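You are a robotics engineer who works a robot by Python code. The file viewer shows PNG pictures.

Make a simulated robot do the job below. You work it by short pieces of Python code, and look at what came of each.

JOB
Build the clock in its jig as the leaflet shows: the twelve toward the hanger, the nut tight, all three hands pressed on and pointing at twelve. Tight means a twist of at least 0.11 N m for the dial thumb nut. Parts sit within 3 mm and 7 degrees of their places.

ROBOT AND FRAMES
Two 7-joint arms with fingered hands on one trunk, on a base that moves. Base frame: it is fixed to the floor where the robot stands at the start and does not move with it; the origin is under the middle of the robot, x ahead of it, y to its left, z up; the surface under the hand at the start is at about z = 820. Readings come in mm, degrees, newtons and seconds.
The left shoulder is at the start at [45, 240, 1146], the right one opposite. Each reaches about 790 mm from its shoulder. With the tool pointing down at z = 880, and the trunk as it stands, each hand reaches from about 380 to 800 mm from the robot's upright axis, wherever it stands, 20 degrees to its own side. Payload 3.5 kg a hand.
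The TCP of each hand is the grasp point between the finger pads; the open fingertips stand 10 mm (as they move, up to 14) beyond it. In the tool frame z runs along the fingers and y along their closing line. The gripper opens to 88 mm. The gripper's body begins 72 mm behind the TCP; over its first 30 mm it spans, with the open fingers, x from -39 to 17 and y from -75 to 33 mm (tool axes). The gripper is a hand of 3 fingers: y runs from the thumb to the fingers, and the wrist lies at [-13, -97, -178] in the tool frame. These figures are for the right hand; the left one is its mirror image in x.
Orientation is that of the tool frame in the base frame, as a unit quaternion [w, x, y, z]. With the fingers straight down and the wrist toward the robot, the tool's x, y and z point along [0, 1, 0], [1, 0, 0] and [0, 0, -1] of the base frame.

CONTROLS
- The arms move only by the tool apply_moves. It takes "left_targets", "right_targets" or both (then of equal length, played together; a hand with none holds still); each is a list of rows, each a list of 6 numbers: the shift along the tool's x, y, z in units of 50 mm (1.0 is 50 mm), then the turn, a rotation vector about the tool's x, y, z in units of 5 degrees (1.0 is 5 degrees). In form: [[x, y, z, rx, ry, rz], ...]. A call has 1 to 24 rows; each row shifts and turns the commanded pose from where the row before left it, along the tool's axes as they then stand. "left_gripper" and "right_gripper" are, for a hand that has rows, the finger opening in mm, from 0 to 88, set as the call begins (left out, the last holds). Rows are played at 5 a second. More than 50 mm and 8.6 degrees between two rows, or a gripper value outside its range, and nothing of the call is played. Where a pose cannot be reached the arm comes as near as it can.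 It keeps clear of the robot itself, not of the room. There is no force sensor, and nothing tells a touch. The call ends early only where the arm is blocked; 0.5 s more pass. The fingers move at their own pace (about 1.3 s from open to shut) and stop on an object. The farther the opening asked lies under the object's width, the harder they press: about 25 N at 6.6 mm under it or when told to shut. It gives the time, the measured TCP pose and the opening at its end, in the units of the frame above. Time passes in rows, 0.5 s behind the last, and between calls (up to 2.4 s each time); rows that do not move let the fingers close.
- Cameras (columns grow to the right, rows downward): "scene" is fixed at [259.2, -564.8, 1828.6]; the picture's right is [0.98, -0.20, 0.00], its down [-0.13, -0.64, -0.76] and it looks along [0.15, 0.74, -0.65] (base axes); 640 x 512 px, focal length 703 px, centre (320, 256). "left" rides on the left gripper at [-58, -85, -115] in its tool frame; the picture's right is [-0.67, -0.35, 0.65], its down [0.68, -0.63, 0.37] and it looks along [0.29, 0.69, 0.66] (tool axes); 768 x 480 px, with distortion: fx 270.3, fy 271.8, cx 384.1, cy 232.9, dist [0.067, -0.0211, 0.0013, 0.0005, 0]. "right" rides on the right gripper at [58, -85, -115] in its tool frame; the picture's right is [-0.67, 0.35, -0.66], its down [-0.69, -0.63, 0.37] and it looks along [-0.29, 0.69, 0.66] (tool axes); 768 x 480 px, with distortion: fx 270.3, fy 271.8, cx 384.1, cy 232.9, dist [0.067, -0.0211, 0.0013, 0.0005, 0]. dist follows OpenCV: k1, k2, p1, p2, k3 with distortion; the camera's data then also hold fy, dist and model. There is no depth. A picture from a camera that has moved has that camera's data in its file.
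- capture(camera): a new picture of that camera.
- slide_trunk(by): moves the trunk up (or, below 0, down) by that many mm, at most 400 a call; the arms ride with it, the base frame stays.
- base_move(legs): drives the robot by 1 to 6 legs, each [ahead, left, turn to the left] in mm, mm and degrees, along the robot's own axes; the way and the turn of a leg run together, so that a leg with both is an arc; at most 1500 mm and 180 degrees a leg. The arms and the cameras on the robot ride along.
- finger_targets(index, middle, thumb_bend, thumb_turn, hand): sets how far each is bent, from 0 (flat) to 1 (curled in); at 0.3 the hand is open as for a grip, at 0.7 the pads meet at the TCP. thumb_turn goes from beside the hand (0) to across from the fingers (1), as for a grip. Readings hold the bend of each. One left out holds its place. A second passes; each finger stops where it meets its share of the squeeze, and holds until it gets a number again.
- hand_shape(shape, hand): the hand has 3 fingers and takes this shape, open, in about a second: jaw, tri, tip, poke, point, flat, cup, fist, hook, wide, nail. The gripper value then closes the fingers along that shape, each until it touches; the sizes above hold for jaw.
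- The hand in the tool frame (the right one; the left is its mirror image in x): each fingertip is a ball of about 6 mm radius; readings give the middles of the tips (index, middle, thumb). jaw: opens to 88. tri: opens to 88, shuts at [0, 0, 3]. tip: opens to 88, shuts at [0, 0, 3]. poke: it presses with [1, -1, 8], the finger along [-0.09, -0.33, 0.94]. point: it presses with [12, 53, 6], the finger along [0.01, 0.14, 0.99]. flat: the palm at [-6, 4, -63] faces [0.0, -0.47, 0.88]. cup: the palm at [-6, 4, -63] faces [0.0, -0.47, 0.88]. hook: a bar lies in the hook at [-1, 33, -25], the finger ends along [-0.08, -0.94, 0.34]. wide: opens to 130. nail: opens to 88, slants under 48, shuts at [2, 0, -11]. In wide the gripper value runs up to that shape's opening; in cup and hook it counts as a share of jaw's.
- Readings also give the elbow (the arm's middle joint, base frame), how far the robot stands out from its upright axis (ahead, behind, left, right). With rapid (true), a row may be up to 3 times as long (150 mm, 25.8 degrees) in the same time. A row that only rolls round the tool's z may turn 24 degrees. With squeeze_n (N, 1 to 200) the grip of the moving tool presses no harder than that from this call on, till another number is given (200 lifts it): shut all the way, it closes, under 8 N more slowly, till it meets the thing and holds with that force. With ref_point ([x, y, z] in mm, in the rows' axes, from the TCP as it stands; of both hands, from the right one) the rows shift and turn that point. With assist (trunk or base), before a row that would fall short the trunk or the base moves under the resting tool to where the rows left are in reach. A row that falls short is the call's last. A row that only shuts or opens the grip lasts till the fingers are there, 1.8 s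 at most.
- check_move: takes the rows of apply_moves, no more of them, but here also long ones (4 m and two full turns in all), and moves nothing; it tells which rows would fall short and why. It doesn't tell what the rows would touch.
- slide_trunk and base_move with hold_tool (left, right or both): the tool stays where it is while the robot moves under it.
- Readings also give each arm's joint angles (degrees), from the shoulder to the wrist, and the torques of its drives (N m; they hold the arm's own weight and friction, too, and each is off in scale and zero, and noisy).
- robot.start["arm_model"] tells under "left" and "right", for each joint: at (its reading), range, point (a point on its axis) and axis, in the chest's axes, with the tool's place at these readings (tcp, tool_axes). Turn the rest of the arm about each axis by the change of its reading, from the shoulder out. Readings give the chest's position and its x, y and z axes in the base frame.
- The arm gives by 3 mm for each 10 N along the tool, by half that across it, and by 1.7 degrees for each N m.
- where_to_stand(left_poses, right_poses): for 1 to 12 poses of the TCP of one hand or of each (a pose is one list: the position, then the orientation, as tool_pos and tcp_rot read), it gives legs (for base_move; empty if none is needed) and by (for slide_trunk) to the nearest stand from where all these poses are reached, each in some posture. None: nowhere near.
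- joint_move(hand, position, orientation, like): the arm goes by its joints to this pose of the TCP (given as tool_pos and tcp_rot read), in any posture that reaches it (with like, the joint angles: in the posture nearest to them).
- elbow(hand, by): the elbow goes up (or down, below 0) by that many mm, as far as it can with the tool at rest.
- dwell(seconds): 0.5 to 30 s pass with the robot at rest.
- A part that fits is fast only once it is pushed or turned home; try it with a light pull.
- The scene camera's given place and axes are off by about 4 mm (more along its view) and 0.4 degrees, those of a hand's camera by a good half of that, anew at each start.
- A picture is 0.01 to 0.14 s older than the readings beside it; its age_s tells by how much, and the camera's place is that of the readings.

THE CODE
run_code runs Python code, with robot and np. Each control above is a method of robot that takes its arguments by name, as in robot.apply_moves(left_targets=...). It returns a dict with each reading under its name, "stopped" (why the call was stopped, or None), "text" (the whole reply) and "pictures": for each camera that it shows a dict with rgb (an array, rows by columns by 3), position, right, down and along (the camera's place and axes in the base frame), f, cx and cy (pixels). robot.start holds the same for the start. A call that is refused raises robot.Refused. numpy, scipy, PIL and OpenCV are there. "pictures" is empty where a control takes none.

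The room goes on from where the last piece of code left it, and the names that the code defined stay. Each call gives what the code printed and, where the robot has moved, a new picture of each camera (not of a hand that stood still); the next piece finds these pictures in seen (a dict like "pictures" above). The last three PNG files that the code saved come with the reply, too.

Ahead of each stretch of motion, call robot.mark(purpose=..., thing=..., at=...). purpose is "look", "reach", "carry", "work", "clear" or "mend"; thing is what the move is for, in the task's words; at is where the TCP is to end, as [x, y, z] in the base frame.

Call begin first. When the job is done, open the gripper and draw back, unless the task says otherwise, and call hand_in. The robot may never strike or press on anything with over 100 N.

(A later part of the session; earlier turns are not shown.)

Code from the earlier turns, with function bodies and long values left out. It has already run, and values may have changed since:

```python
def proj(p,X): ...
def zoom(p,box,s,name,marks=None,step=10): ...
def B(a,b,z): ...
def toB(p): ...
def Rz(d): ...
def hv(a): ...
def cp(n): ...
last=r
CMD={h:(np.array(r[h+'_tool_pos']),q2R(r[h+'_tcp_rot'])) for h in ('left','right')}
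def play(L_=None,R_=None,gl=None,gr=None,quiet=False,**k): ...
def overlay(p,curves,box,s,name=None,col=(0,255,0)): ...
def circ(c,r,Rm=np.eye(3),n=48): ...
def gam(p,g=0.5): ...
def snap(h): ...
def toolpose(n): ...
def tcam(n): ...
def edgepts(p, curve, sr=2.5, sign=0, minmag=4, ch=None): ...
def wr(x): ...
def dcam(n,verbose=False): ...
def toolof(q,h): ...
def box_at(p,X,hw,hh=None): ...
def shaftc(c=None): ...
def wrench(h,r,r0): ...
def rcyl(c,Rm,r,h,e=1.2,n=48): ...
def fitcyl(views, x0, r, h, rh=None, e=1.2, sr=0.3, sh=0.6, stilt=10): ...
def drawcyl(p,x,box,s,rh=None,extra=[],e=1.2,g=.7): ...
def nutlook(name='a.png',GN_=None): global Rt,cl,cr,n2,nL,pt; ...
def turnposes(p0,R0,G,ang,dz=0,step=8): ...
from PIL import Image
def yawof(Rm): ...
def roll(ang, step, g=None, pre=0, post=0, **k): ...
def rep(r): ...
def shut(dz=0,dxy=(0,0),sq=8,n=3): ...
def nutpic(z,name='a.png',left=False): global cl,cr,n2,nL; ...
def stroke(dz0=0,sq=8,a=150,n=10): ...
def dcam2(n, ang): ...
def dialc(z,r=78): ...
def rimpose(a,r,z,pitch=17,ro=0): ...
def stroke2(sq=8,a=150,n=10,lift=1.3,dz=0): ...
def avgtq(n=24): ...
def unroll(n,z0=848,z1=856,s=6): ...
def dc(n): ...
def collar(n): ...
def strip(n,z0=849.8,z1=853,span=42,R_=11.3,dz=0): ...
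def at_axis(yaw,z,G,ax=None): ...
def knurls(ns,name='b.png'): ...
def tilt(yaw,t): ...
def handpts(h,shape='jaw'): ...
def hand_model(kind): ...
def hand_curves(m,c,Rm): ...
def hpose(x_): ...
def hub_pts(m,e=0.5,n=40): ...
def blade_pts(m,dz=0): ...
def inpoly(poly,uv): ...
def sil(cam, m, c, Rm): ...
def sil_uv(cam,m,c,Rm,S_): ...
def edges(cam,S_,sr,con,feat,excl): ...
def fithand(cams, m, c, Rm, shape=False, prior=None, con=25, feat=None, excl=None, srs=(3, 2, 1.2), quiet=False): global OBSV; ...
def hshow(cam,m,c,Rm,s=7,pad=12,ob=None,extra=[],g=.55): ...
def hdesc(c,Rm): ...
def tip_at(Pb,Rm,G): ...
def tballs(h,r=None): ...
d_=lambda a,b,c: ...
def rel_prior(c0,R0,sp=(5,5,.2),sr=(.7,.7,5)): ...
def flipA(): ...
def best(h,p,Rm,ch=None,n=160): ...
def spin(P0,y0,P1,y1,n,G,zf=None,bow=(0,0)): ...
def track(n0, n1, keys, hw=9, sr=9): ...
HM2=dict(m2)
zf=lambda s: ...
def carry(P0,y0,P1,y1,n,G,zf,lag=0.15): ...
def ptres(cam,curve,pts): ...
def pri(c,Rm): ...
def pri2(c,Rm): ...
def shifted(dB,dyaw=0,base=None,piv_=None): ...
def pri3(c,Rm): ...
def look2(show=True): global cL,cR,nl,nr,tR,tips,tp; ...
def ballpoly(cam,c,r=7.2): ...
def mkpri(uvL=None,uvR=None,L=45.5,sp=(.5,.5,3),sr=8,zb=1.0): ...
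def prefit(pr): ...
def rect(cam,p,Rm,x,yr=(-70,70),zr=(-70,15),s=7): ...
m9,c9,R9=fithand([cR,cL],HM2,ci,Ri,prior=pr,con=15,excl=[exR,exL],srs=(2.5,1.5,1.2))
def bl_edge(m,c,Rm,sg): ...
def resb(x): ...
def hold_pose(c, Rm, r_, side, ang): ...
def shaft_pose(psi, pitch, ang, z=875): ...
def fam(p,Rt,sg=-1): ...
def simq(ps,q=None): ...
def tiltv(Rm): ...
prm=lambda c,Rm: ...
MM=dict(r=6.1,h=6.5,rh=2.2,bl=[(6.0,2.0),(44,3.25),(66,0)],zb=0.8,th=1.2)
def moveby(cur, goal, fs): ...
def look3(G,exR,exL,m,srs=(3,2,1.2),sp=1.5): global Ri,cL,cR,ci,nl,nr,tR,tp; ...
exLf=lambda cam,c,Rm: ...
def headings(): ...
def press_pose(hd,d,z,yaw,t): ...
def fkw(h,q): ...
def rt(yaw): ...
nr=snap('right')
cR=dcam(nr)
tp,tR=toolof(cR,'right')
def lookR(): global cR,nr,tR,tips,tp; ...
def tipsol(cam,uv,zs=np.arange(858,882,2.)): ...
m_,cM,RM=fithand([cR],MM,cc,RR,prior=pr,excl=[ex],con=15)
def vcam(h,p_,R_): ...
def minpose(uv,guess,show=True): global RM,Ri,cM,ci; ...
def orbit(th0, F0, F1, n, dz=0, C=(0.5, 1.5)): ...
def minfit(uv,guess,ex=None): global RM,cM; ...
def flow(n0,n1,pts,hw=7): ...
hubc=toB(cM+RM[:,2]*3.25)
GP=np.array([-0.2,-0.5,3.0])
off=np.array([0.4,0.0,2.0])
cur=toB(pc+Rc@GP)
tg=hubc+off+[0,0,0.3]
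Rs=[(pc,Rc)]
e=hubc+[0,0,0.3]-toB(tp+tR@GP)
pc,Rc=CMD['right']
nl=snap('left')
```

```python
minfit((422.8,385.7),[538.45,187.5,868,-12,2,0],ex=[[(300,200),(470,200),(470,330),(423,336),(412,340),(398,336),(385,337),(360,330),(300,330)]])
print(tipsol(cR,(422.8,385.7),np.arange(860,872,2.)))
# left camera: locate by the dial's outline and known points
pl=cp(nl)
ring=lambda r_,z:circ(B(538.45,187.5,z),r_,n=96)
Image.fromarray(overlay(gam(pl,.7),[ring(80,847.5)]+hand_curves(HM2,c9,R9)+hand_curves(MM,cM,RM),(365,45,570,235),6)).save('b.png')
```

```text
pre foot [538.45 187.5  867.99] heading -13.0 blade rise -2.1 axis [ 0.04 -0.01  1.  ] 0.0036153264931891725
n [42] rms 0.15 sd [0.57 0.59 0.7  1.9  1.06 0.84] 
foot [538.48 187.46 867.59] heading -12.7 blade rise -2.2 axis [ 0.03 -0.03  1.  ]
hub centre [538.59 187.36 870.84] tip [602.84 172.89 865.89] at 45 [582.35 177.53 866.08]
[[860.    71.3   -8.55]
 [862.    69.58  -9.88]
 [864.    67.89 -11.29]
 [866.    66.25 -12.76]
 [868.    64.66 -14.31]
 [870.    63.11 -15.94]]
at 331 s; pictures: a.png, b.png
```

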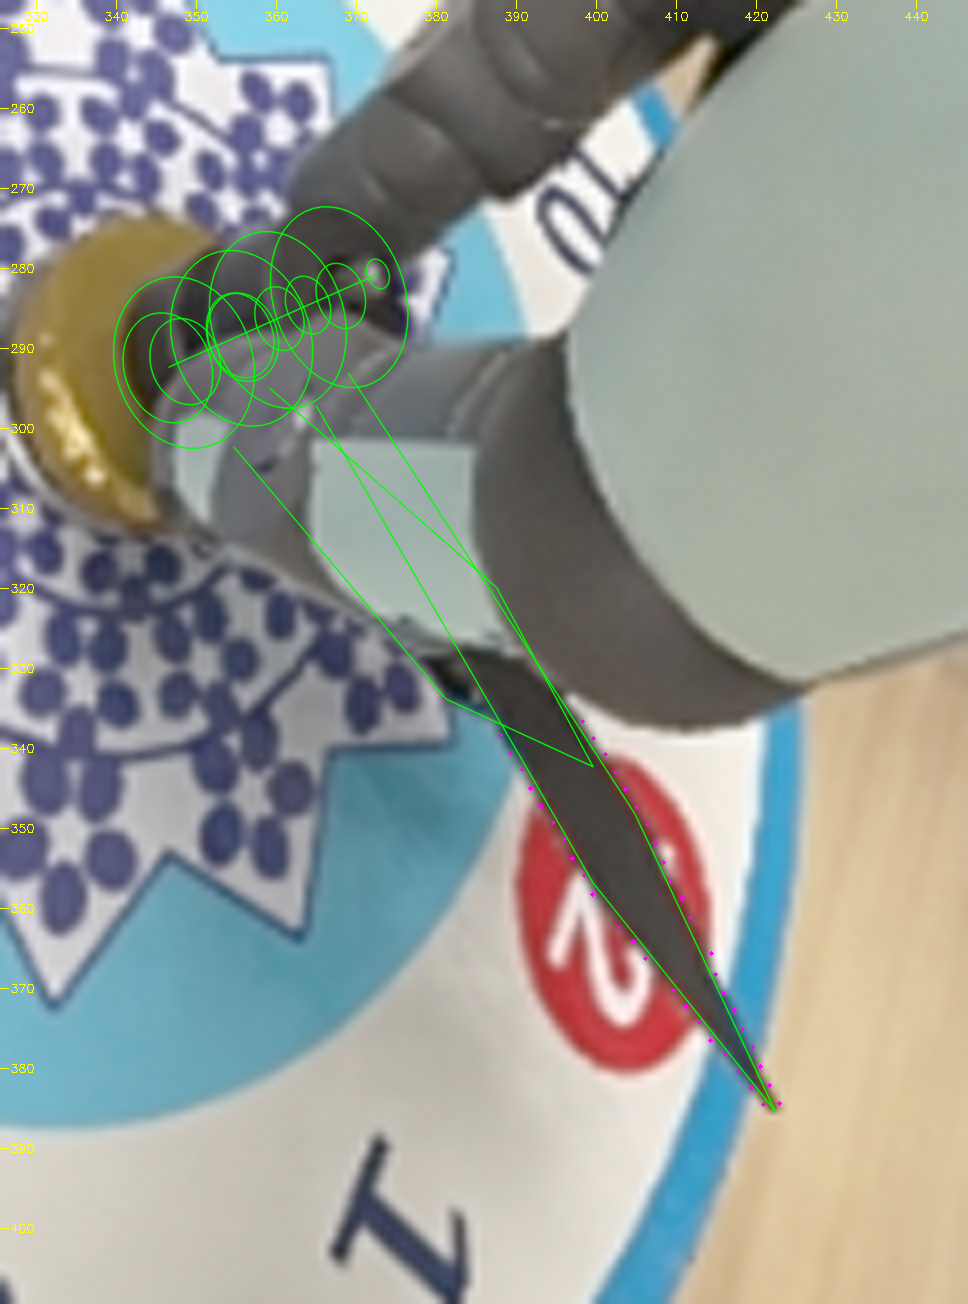

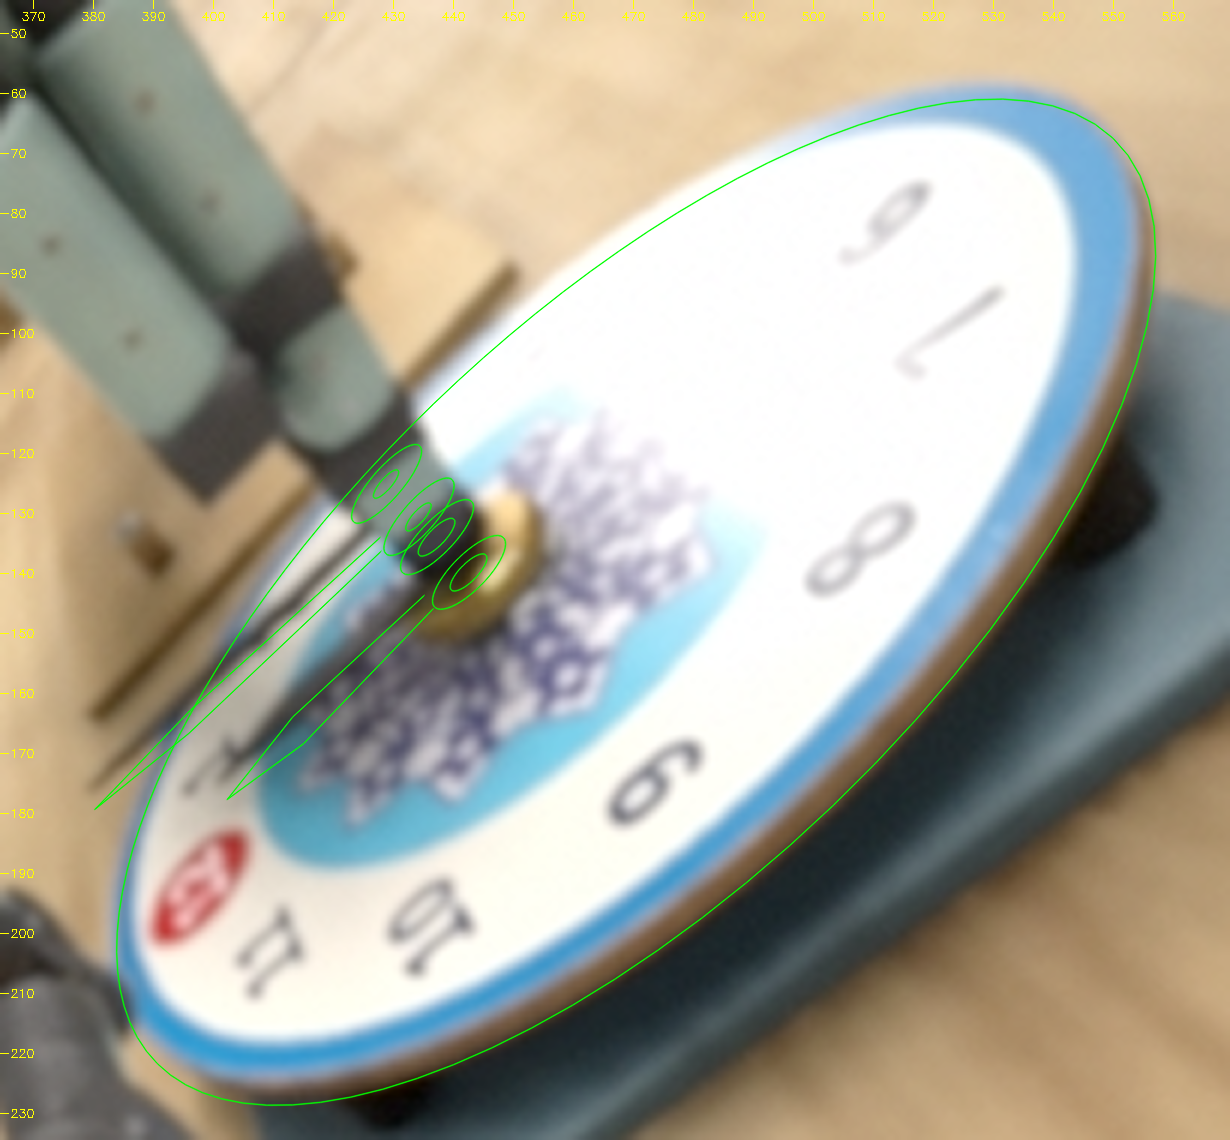

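```python
pc,Rc=CMD['right'];piv=pc+Rc@[0.5,-1.2,3.0]
Rs=[(piv+Rz(a)@(pc-piv)+[0,0,0.15*i],Rz(a)@Rc) for i,a in enumerate((3.5,8,11.5,13.5))]
robot.mark(purpose='work',thing='minute hand',at=list(Rs[-1][0]))
play(R_=Rs)
lookR();nl=snap('left')
Image.fromarray(zoom(gam(cp(nr),0.6),(325,250,445,410),7,None)).save('b.png')
Image.fromarray(zoom(gam(cp(nl),0.7),(365,70,495,200),8,None)).save('c.png')
```

```text
t 332.0 chest [24.1, 128.9, 1148.2]
right [428.6 376.3 876.3] B [539.01 186.46 876.3 ] err [ 0.42 -1.1  -1.12] rot err [ 0.15  0.41 -0.05] w 3.1 
   q [86.0, 26.2, -79.5, 71.1, 136.2, -63.2, -43.3] el [450.7, 21.7, 1108.1] tips [[1.3, 8.8, 3.7], [-7.5, -2.5, -44.1], [-0.2, -11.6, 3.7]]
R126 dial seen at [537.37 185.59 848.41] twelve 0.95 tilt [0.43 0.12] n 15 rms 0.19
R126 PT [538.52 188.2  871.78] idx [534.54 196.18 871.6 ] thumb [542.29 177.29 870.39] shaft in tool [ 0.28 -0.64  2.96] cmd-true [ 0.47 -0.39  2.65] yaw 108.1 w 3.1 [[1.3, 8.8, 3.7], [-7.5, -2.5, -44.1], [-0.2, -11.6, 3.7]]
at 332 s; pictures: scene, right, b.png, c.png
```

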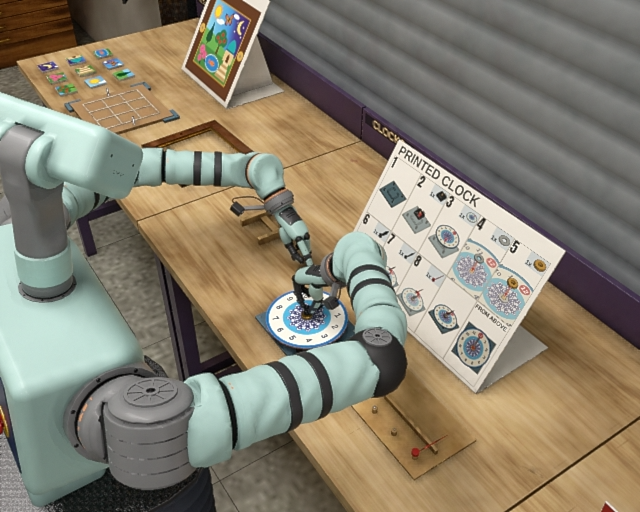

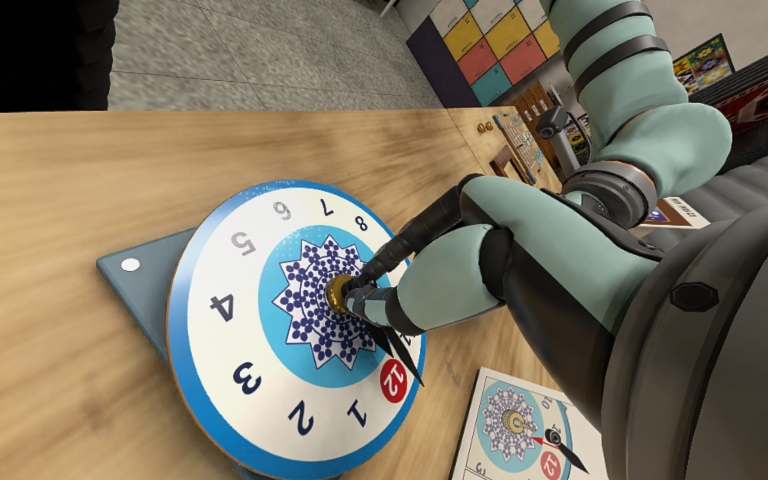

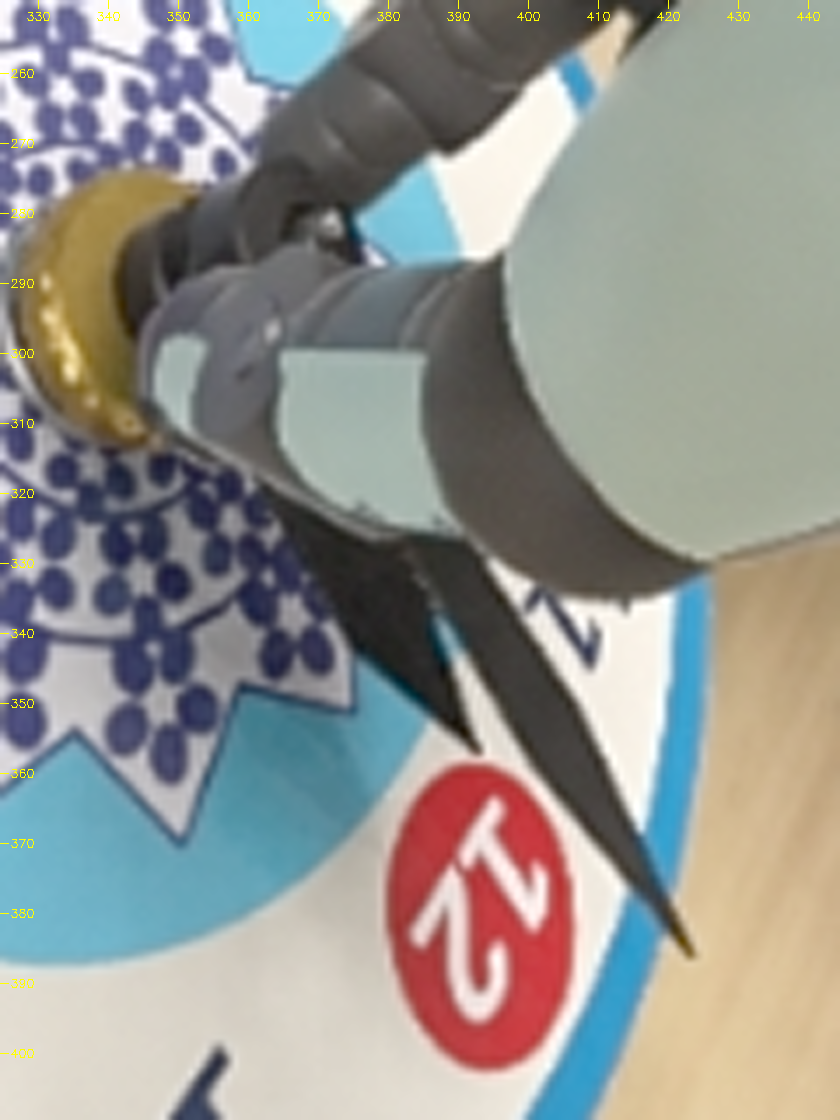

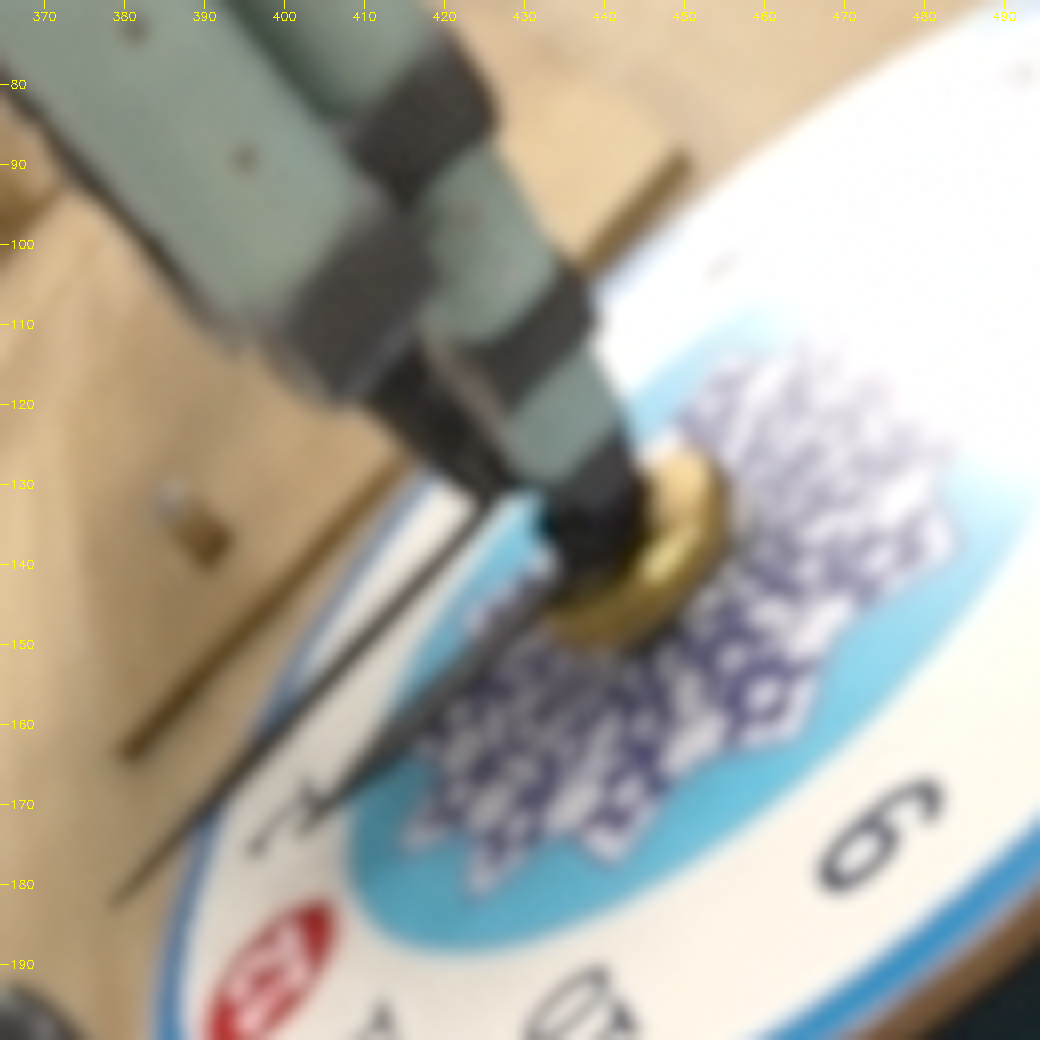

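```python
minfit((423.8,386.7),[538.45,187.5,868,0,1,0],ex=[[(300,200),(470,200),(470,330),(423,334),(412,348),(405,345),(396,330),(385,337),(394,358),(360,350),(300,330)]])
print(tipsol(cR,(423.8,386.7),np.arange(862,872,2.)))
print(tipsol(cR,(393.3,357.7),[857,857.5]))
```

```text
pre foot [538.45 187.5  867.99] heading -0.4 blade rise -1.1 axis [ 0.02 -0.    1.  ] 0.0005439978486771645
n [49] rms 0.16 sd [0.67 0.64 0.71 1.76 1.36 0.95] 
foot [538.85 187.36 868.01] heading 0.1 blade rise -1.6 axis [ 0.03 -0.07  1.  ]
hub centre [538.94 187.15 871.25] tip [604.85 187.41 866.97] at 45 [583.84 187.42 866.96]
[[862.    70.53   3.58]
 [864.    68.84   2.2 ]
 [866.    67.2    0.75]
 [868.    65.6   -0.77]
 [870.    64.04  -2.37]]
[[857.    46.78   1.36]
 [857.5   46.48   0.86]]
at 332 s; pictures: a.png
```

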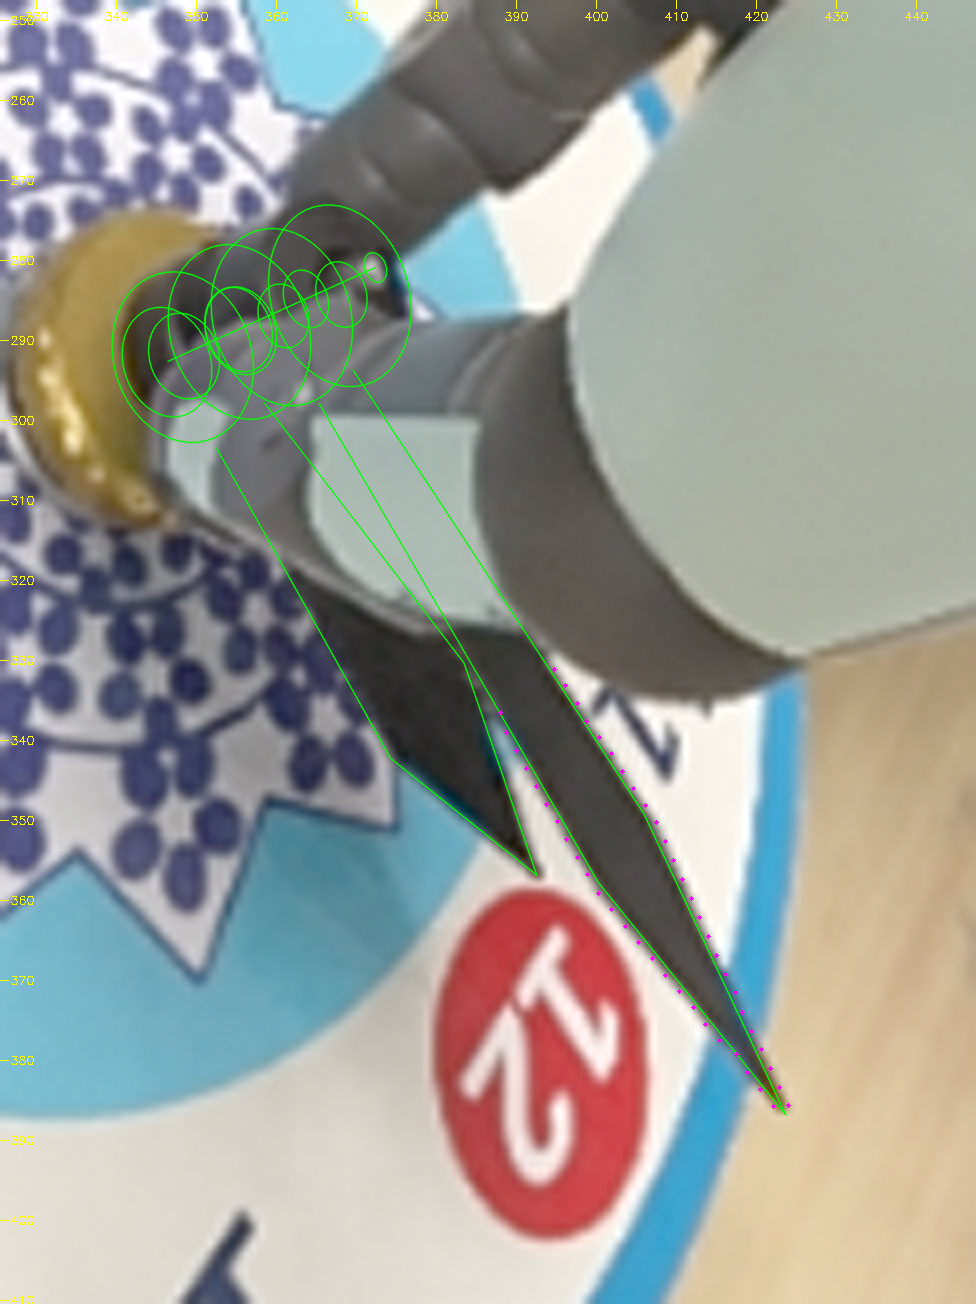

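```python
pc,Rc=CMD['right'];piv=pc+Rc@[0.5,-1.2,3.0];r3=last
p1,R1=piv+Rz(0.6)@(pc-piv),Rz(0.6)@Rc
Rs=[(p1-[0,0,z],R1) for z in (1.2,2.6,4,5,5.8)]
robot.mark(purpose='work',thing='minute hand',at=list(Rs[-1][0]))
play(R_=Rs)
lookR();nl=snap('left');print('F',wrench('right',last,r3))
Image.fromarray(zoom(gam(cp(nr),0.6),(325,250,445,410),7,None)).save('b.png')
Image.fromarray(zoom(gam(cp(nl),0.7),(365,70,495,200),8,None)).save('c.png')
```

```text
t 333.3 chest [23.7, 128.5, 1148.2]
right [428.5 377.1 871.3] B [539.22 187.24 871.3 ] err [ 0.33 -0.3  -0.32] rot err [-0.05 -0.04 -0.3 ] w 3.1 
   q [85.6, 25.5, -79.5, 70.2, 135.8, -63.5, -44.0] el [449.1, 24.1, 1106.1] tips [[1.3, 8.8, 3.7], [-7.5, -2.5, -44.1], [0.9, -10.6, 3.3]]
R127 dial seen at [538.15 185.87 847.74] twelve 0.95 tilt [0.26 0.05] n 15 rms 0.19
R127 PT [538.94 188.33 866.38] idx [534.91 196.28 866.14] thumb [541.45 178.02 865.52] shaft in tool [ 0.73 -0.63  2.96] cmd-true [ 0.05 -0.53  2.24] yaw 108.6 w 3.1 [[1.3, 8.8, 3.7], [-7.5, -2.5, -44.1], [0.9, -10.6, 3.3]]
F [-0.26  0.55  3.21]
at 333 s; pictures: scene, right, b.png, c.png
```

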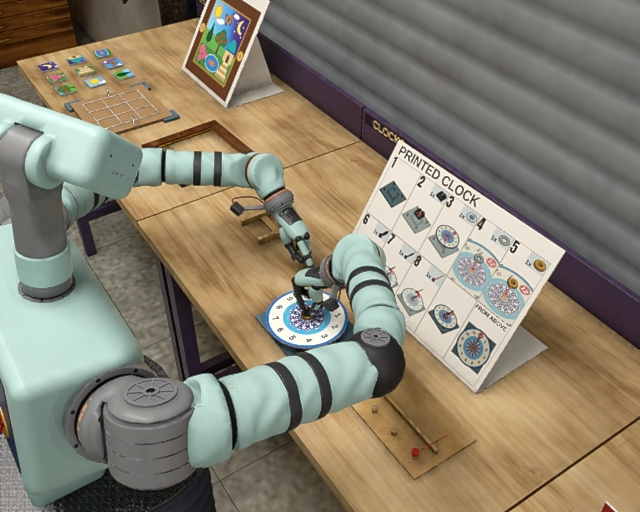

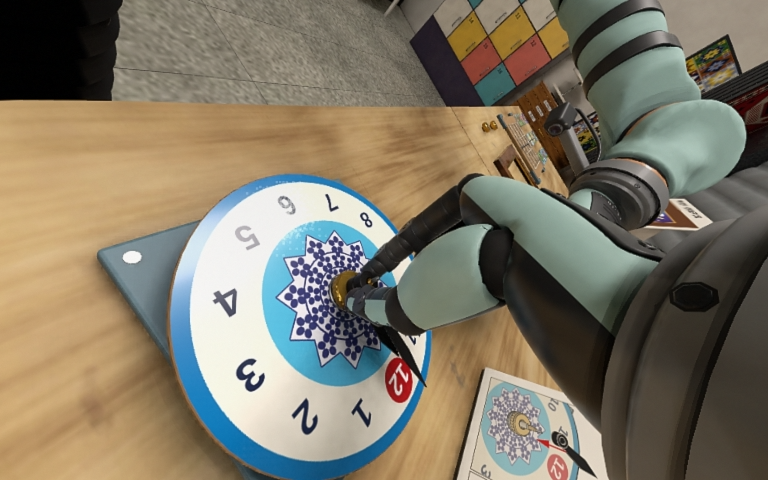

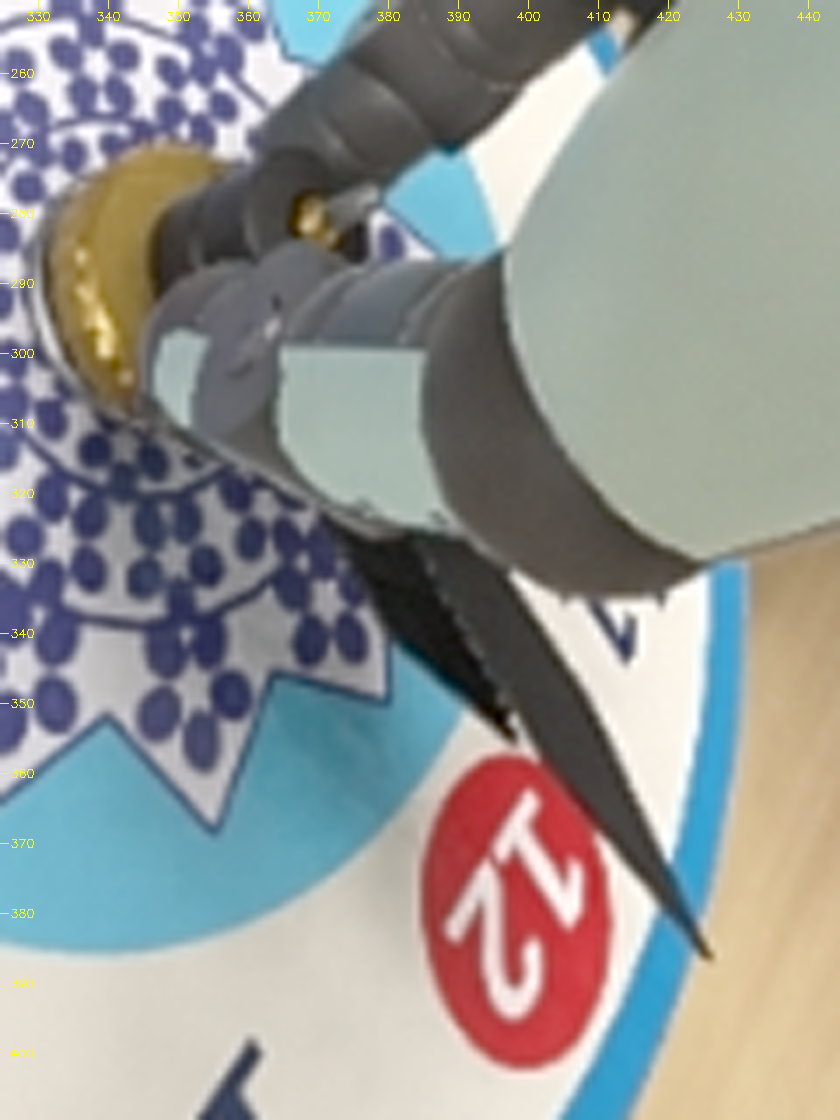

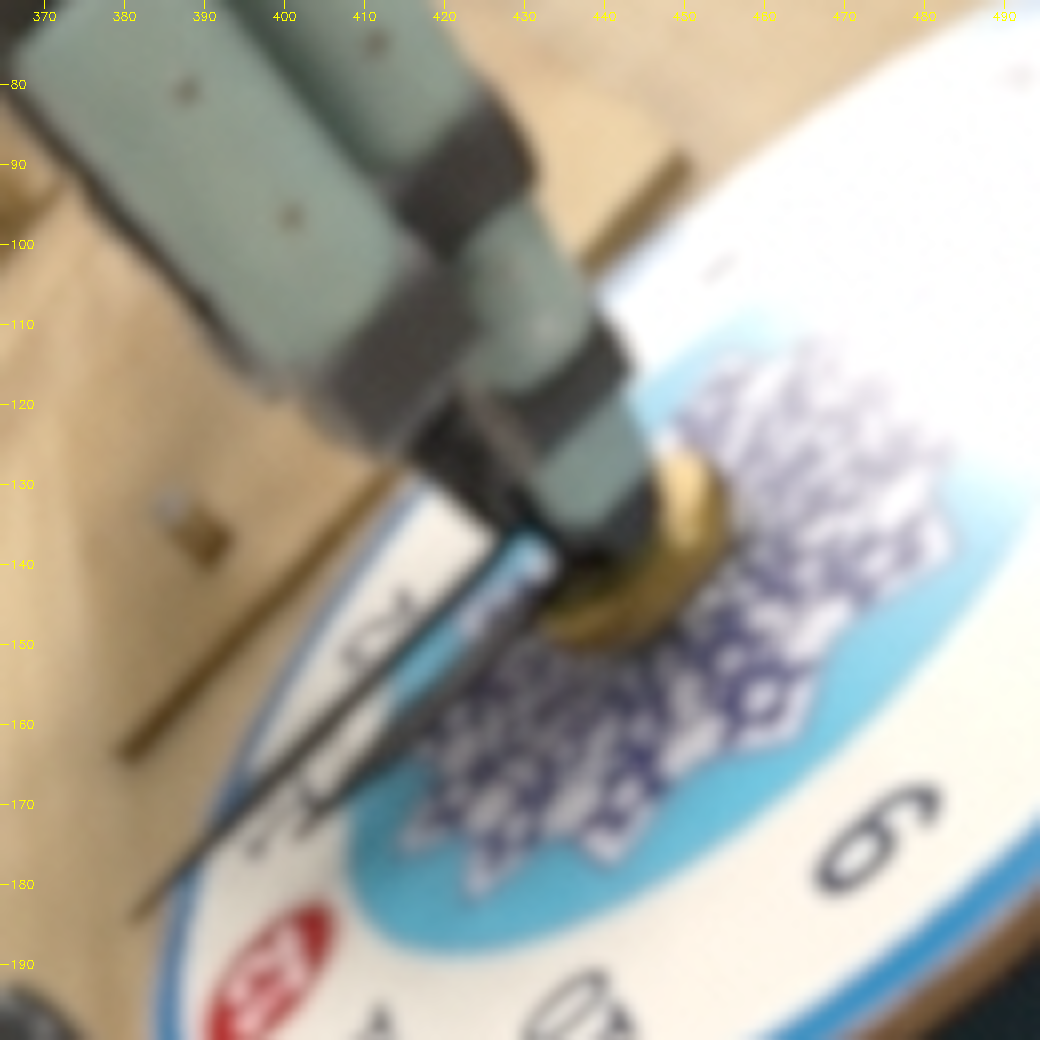

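```python
minfit((426.5,387),[538.45,187.5,864,0,0,0],ex=[[(300,200),(470,200),(470,330),(423,334),(416,346),(409,343),(399,332),(385,330),(400,357),(360,350),(300,330)]])
print(tipsol(cR,(426.5,387),np.arange(862,868,1.)))
print(tipsol(cR,(398.7,356),[857,857.5]))
```

```text
pre foot [538.45 187.5  864.03] heading -0.5 blade rise 0.3 axis [-0.01 -0.    1.  ] 0.0012937333063984368
n [43] rms 0.13 sd [0.62 0.61 0.74 2.27 1.31 0.92] 
foot [538.71 187.4  864.17] heading -0.2 blade rise -0.4 axis [ 0.01 -0.05  1.  ]
hub centre [538.73 187.26 867.42] tip [604.71 187.15 864.55] at 45 [583.71 187.24 864.08]
[[862.    68.63   1.89]
 [863.    67.8    1.16]
 [864.    66.97   0.41]
 [865.    66.15  -0.36]
 [866.    65.35  -1.15]
 [867.    64.56  -1.96]]
[[857.    46.63   1.64]
 [857.5   46.32   1.12]]
at 333 s; pictures: a.png
```

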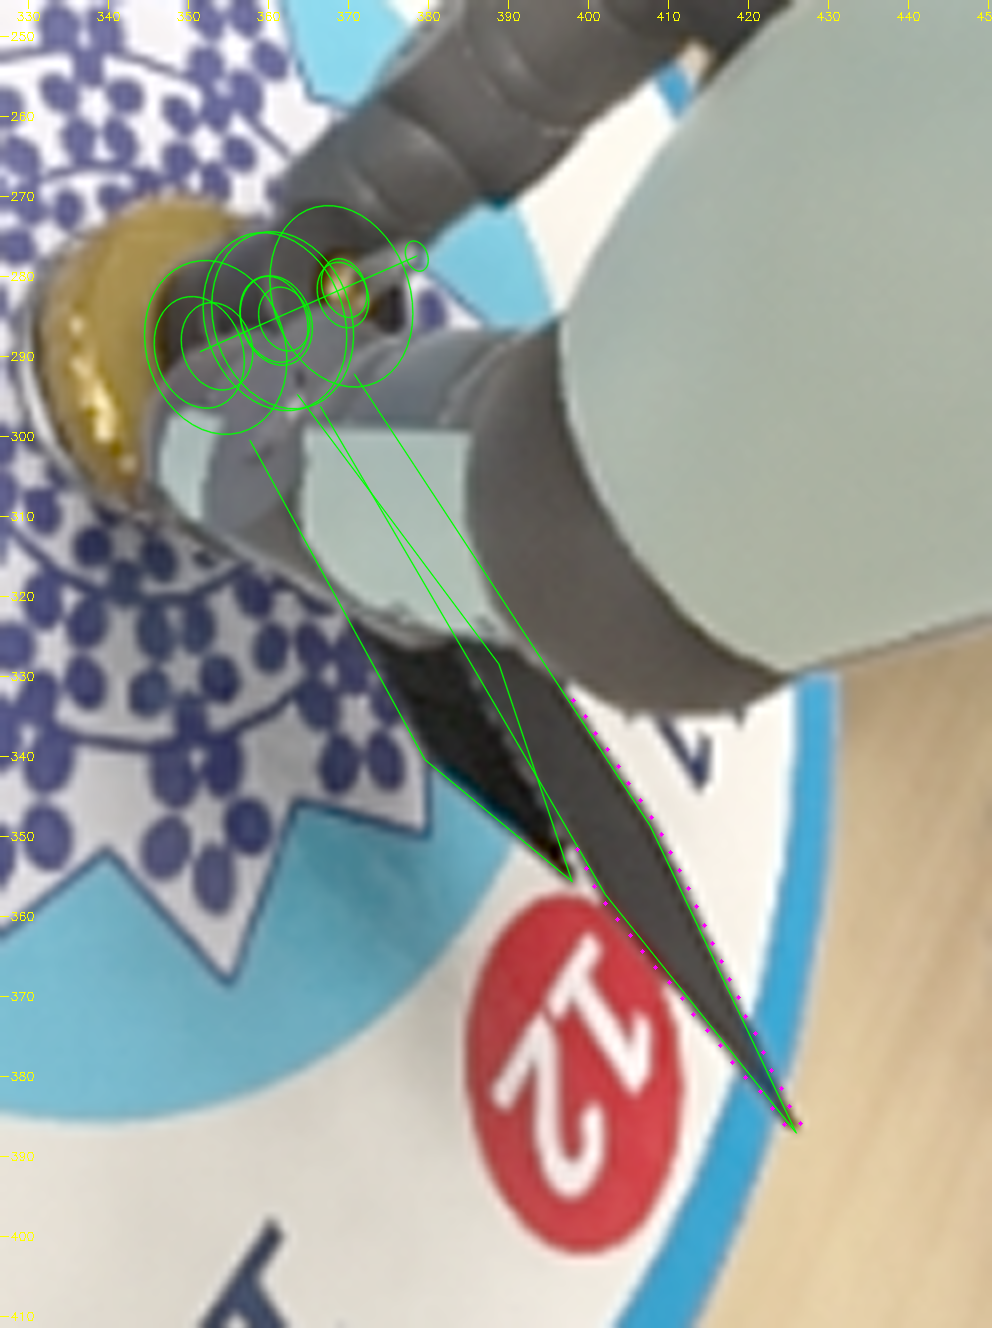

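```python
pc,Rc=CMD['right'];nl0=nl
Rs=[(pc+[0,0,z],Rc) for z in (1.8,3.4)]
robot.mark(purpose='work',thing='minute hand',at=list(Rs[-1][0]))
play(R_=Rs)
lookR();nl=snap('left');print('F',wrench('right',last,r3))
pts=[(472,175),(438,198),(409,204),(397,192),(594,119),(420,265),(386,180),(405,170)]
print(flow(nl0,nl,pts).round(2).tolist())
Image.fromarray(zoom(gam(cp(nr),0.6),(325,250,445,410),7,None)).save('b.png')
Image.fromarray(zoom(gam(cp(nl),0.7),(365,70,495,200),8,None)).save('c.png')
```

```text
t 334.1 chest [24.0, 128.6, 1148.2]
right [428.9 376.3 873. ] B [539.29 186.35 873.  ] err [ 0.73 -1.1  -2.02] rot err [-0.05 -0.04 -0.3 ] w 3.1 
   q [85.8, 25.7, -79.4, 70.5, 135.8, -63.6, -43.7] el [449.2, 28.1, 1107.7] tips [[1.3, 8.8, 3.7], [-7.5, -2.5, -44.1], [0.9, -10.6, 3.3]]
R128 dial seen at [538.8  184.85 848.07] twelve 0.84 tilt [0.27 0.03] n 15 rms 0.20
R128 PT [538.84 188.51 868.76] idx [534.8  196.46 868.51] thumb [541.35 178.2  867.91] shaft in tool [ 0.69 -0.83  2.95] cmd-true [ 0.15 -0.72  3.26] yaw 108.6 w 3.1 [[1.3, 8.8, 3.7], [-7.5, -2.5, -44.1], [0.9, -10.6, 3.3]]
F [ 0.12 -0.59  0.07]
[[0.05999999865889549, 0.20000000298023224], [0.019999999552965164, 0.25], [-0.0, 0.20000000298023224], [-0.03999999910593033, 0.15000000596046448], [0.3499999940395355, -0.07999999821186066], [0.10999999940395355, 0.05000000074505806], [0.5299999713897705, -1.7200000286102295], [-0.23000000417232513, -0.3799999952316284]]
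at 334 s; pictures: scene, b.png, c.png
```

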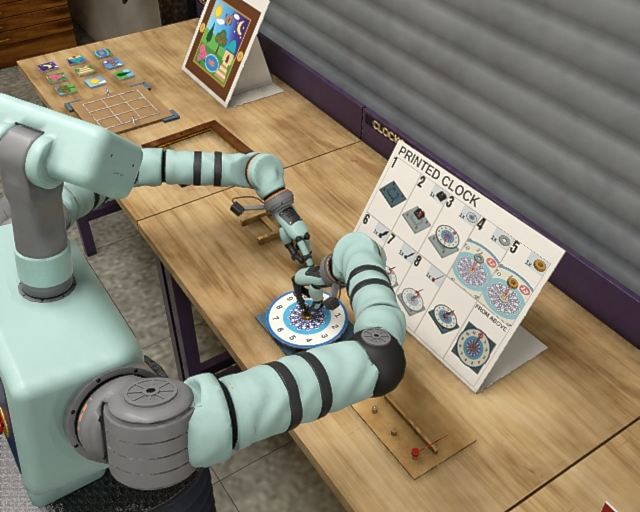

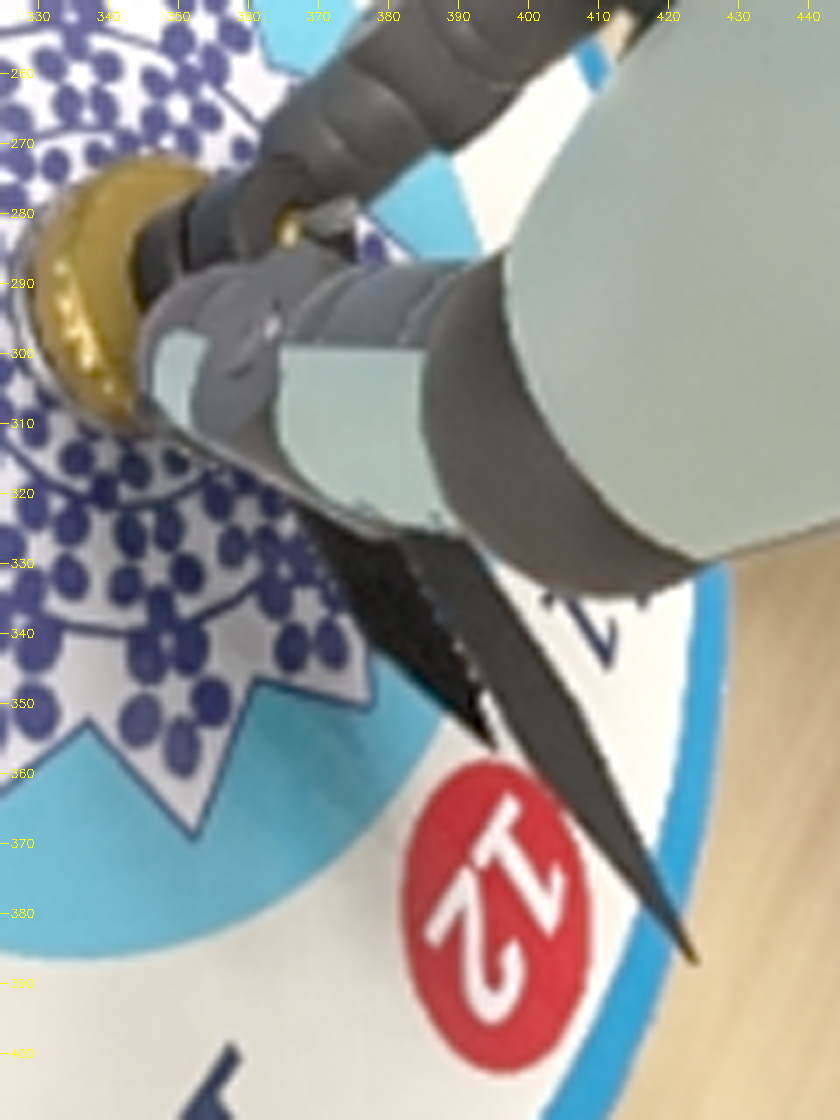

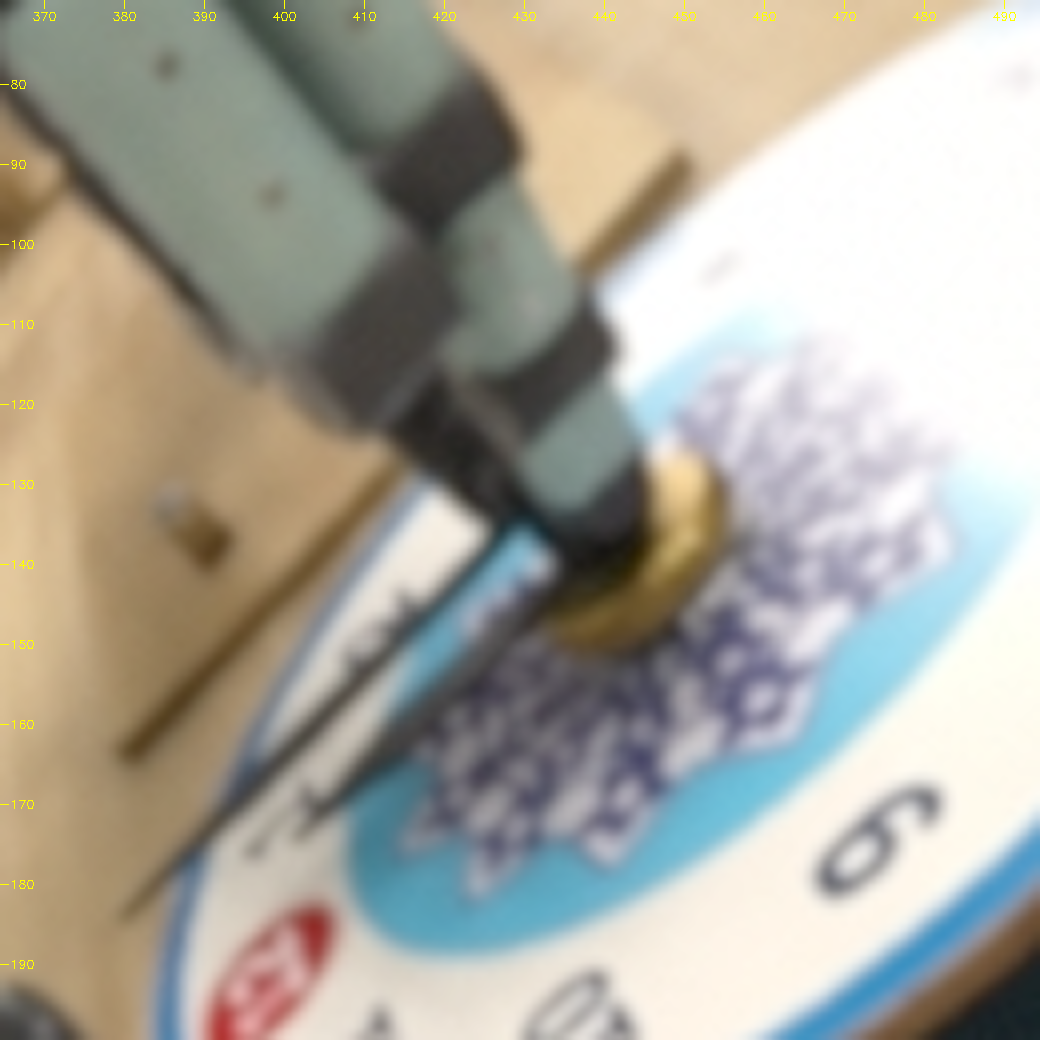

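```python
minfit((424.3,387.7),[538.45,187.5,865,0,0,0],ex=[[(300,200),(470,200),(470,330),(423,334),(414,347),(407,344),(397,331),(383,330),(398,359),(360,350),(300,330)]])
print(tipsol(cR,(424.3,387.7),np.arange(863,868,1.)))
ims=[]
for n in ('R115','R126','R127','R128'):
    c_=dcam(n);uv=proj(c_,B(538.45,187.5,868))[0];b=(int(uv[0]-22),int(uv[1]-20),int(uv[0]+20),int(uv[1]+16))
    ims.append(zoom(gam(c_,.5),b,11,None))
Image.fromarray(np.hstack(ims)).save('b.png')
```

```text
pre foot [538.45 187.5  865.02] heading -0.6 blade rise 0.2 axis [-0. -0.  1.] 0.0013758232304581883
n [45] rms 0.12 sd [0.56 0.59 0.72 1.95 1.26 0.88] 
foot [538.57 187.47 865.34] heading -0.3 blade rise -0.4 axis [ 0.01 -0.04  1.  ]
hub centre [538.59 187.34 868.59] tip [604.57 187.04 865.71] at 45 [583.57 187.19 865.25]
[[863.    68.49   1.69]
 [864.    67.67   0.97]
 [865.    66.85   0.22]
 [866.    66.05  -0.54]
 [867.    65.26  -1.32]]
R115 dial seen at [538.37 187.13 848.41] twelve 1.48 tilt [-0.09  0.16] n 8 rms 0.06
R126 dial seen at [537.37 185.59 848.41] twelve 0.95 tilt [0.43 0.12] n 15 rms 0.19
R127 dial seen at [538.15 185.87 847.74] twelve 0.95 tilt [0.26 0.05] n 15 rms 0.19
R128 dial seen at [538.8  184.85 848.07] twelve 0.84 tilt [0.27 0.03] n 15 rms 0.20
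at 334 s; pictures: a.png, b.png
```

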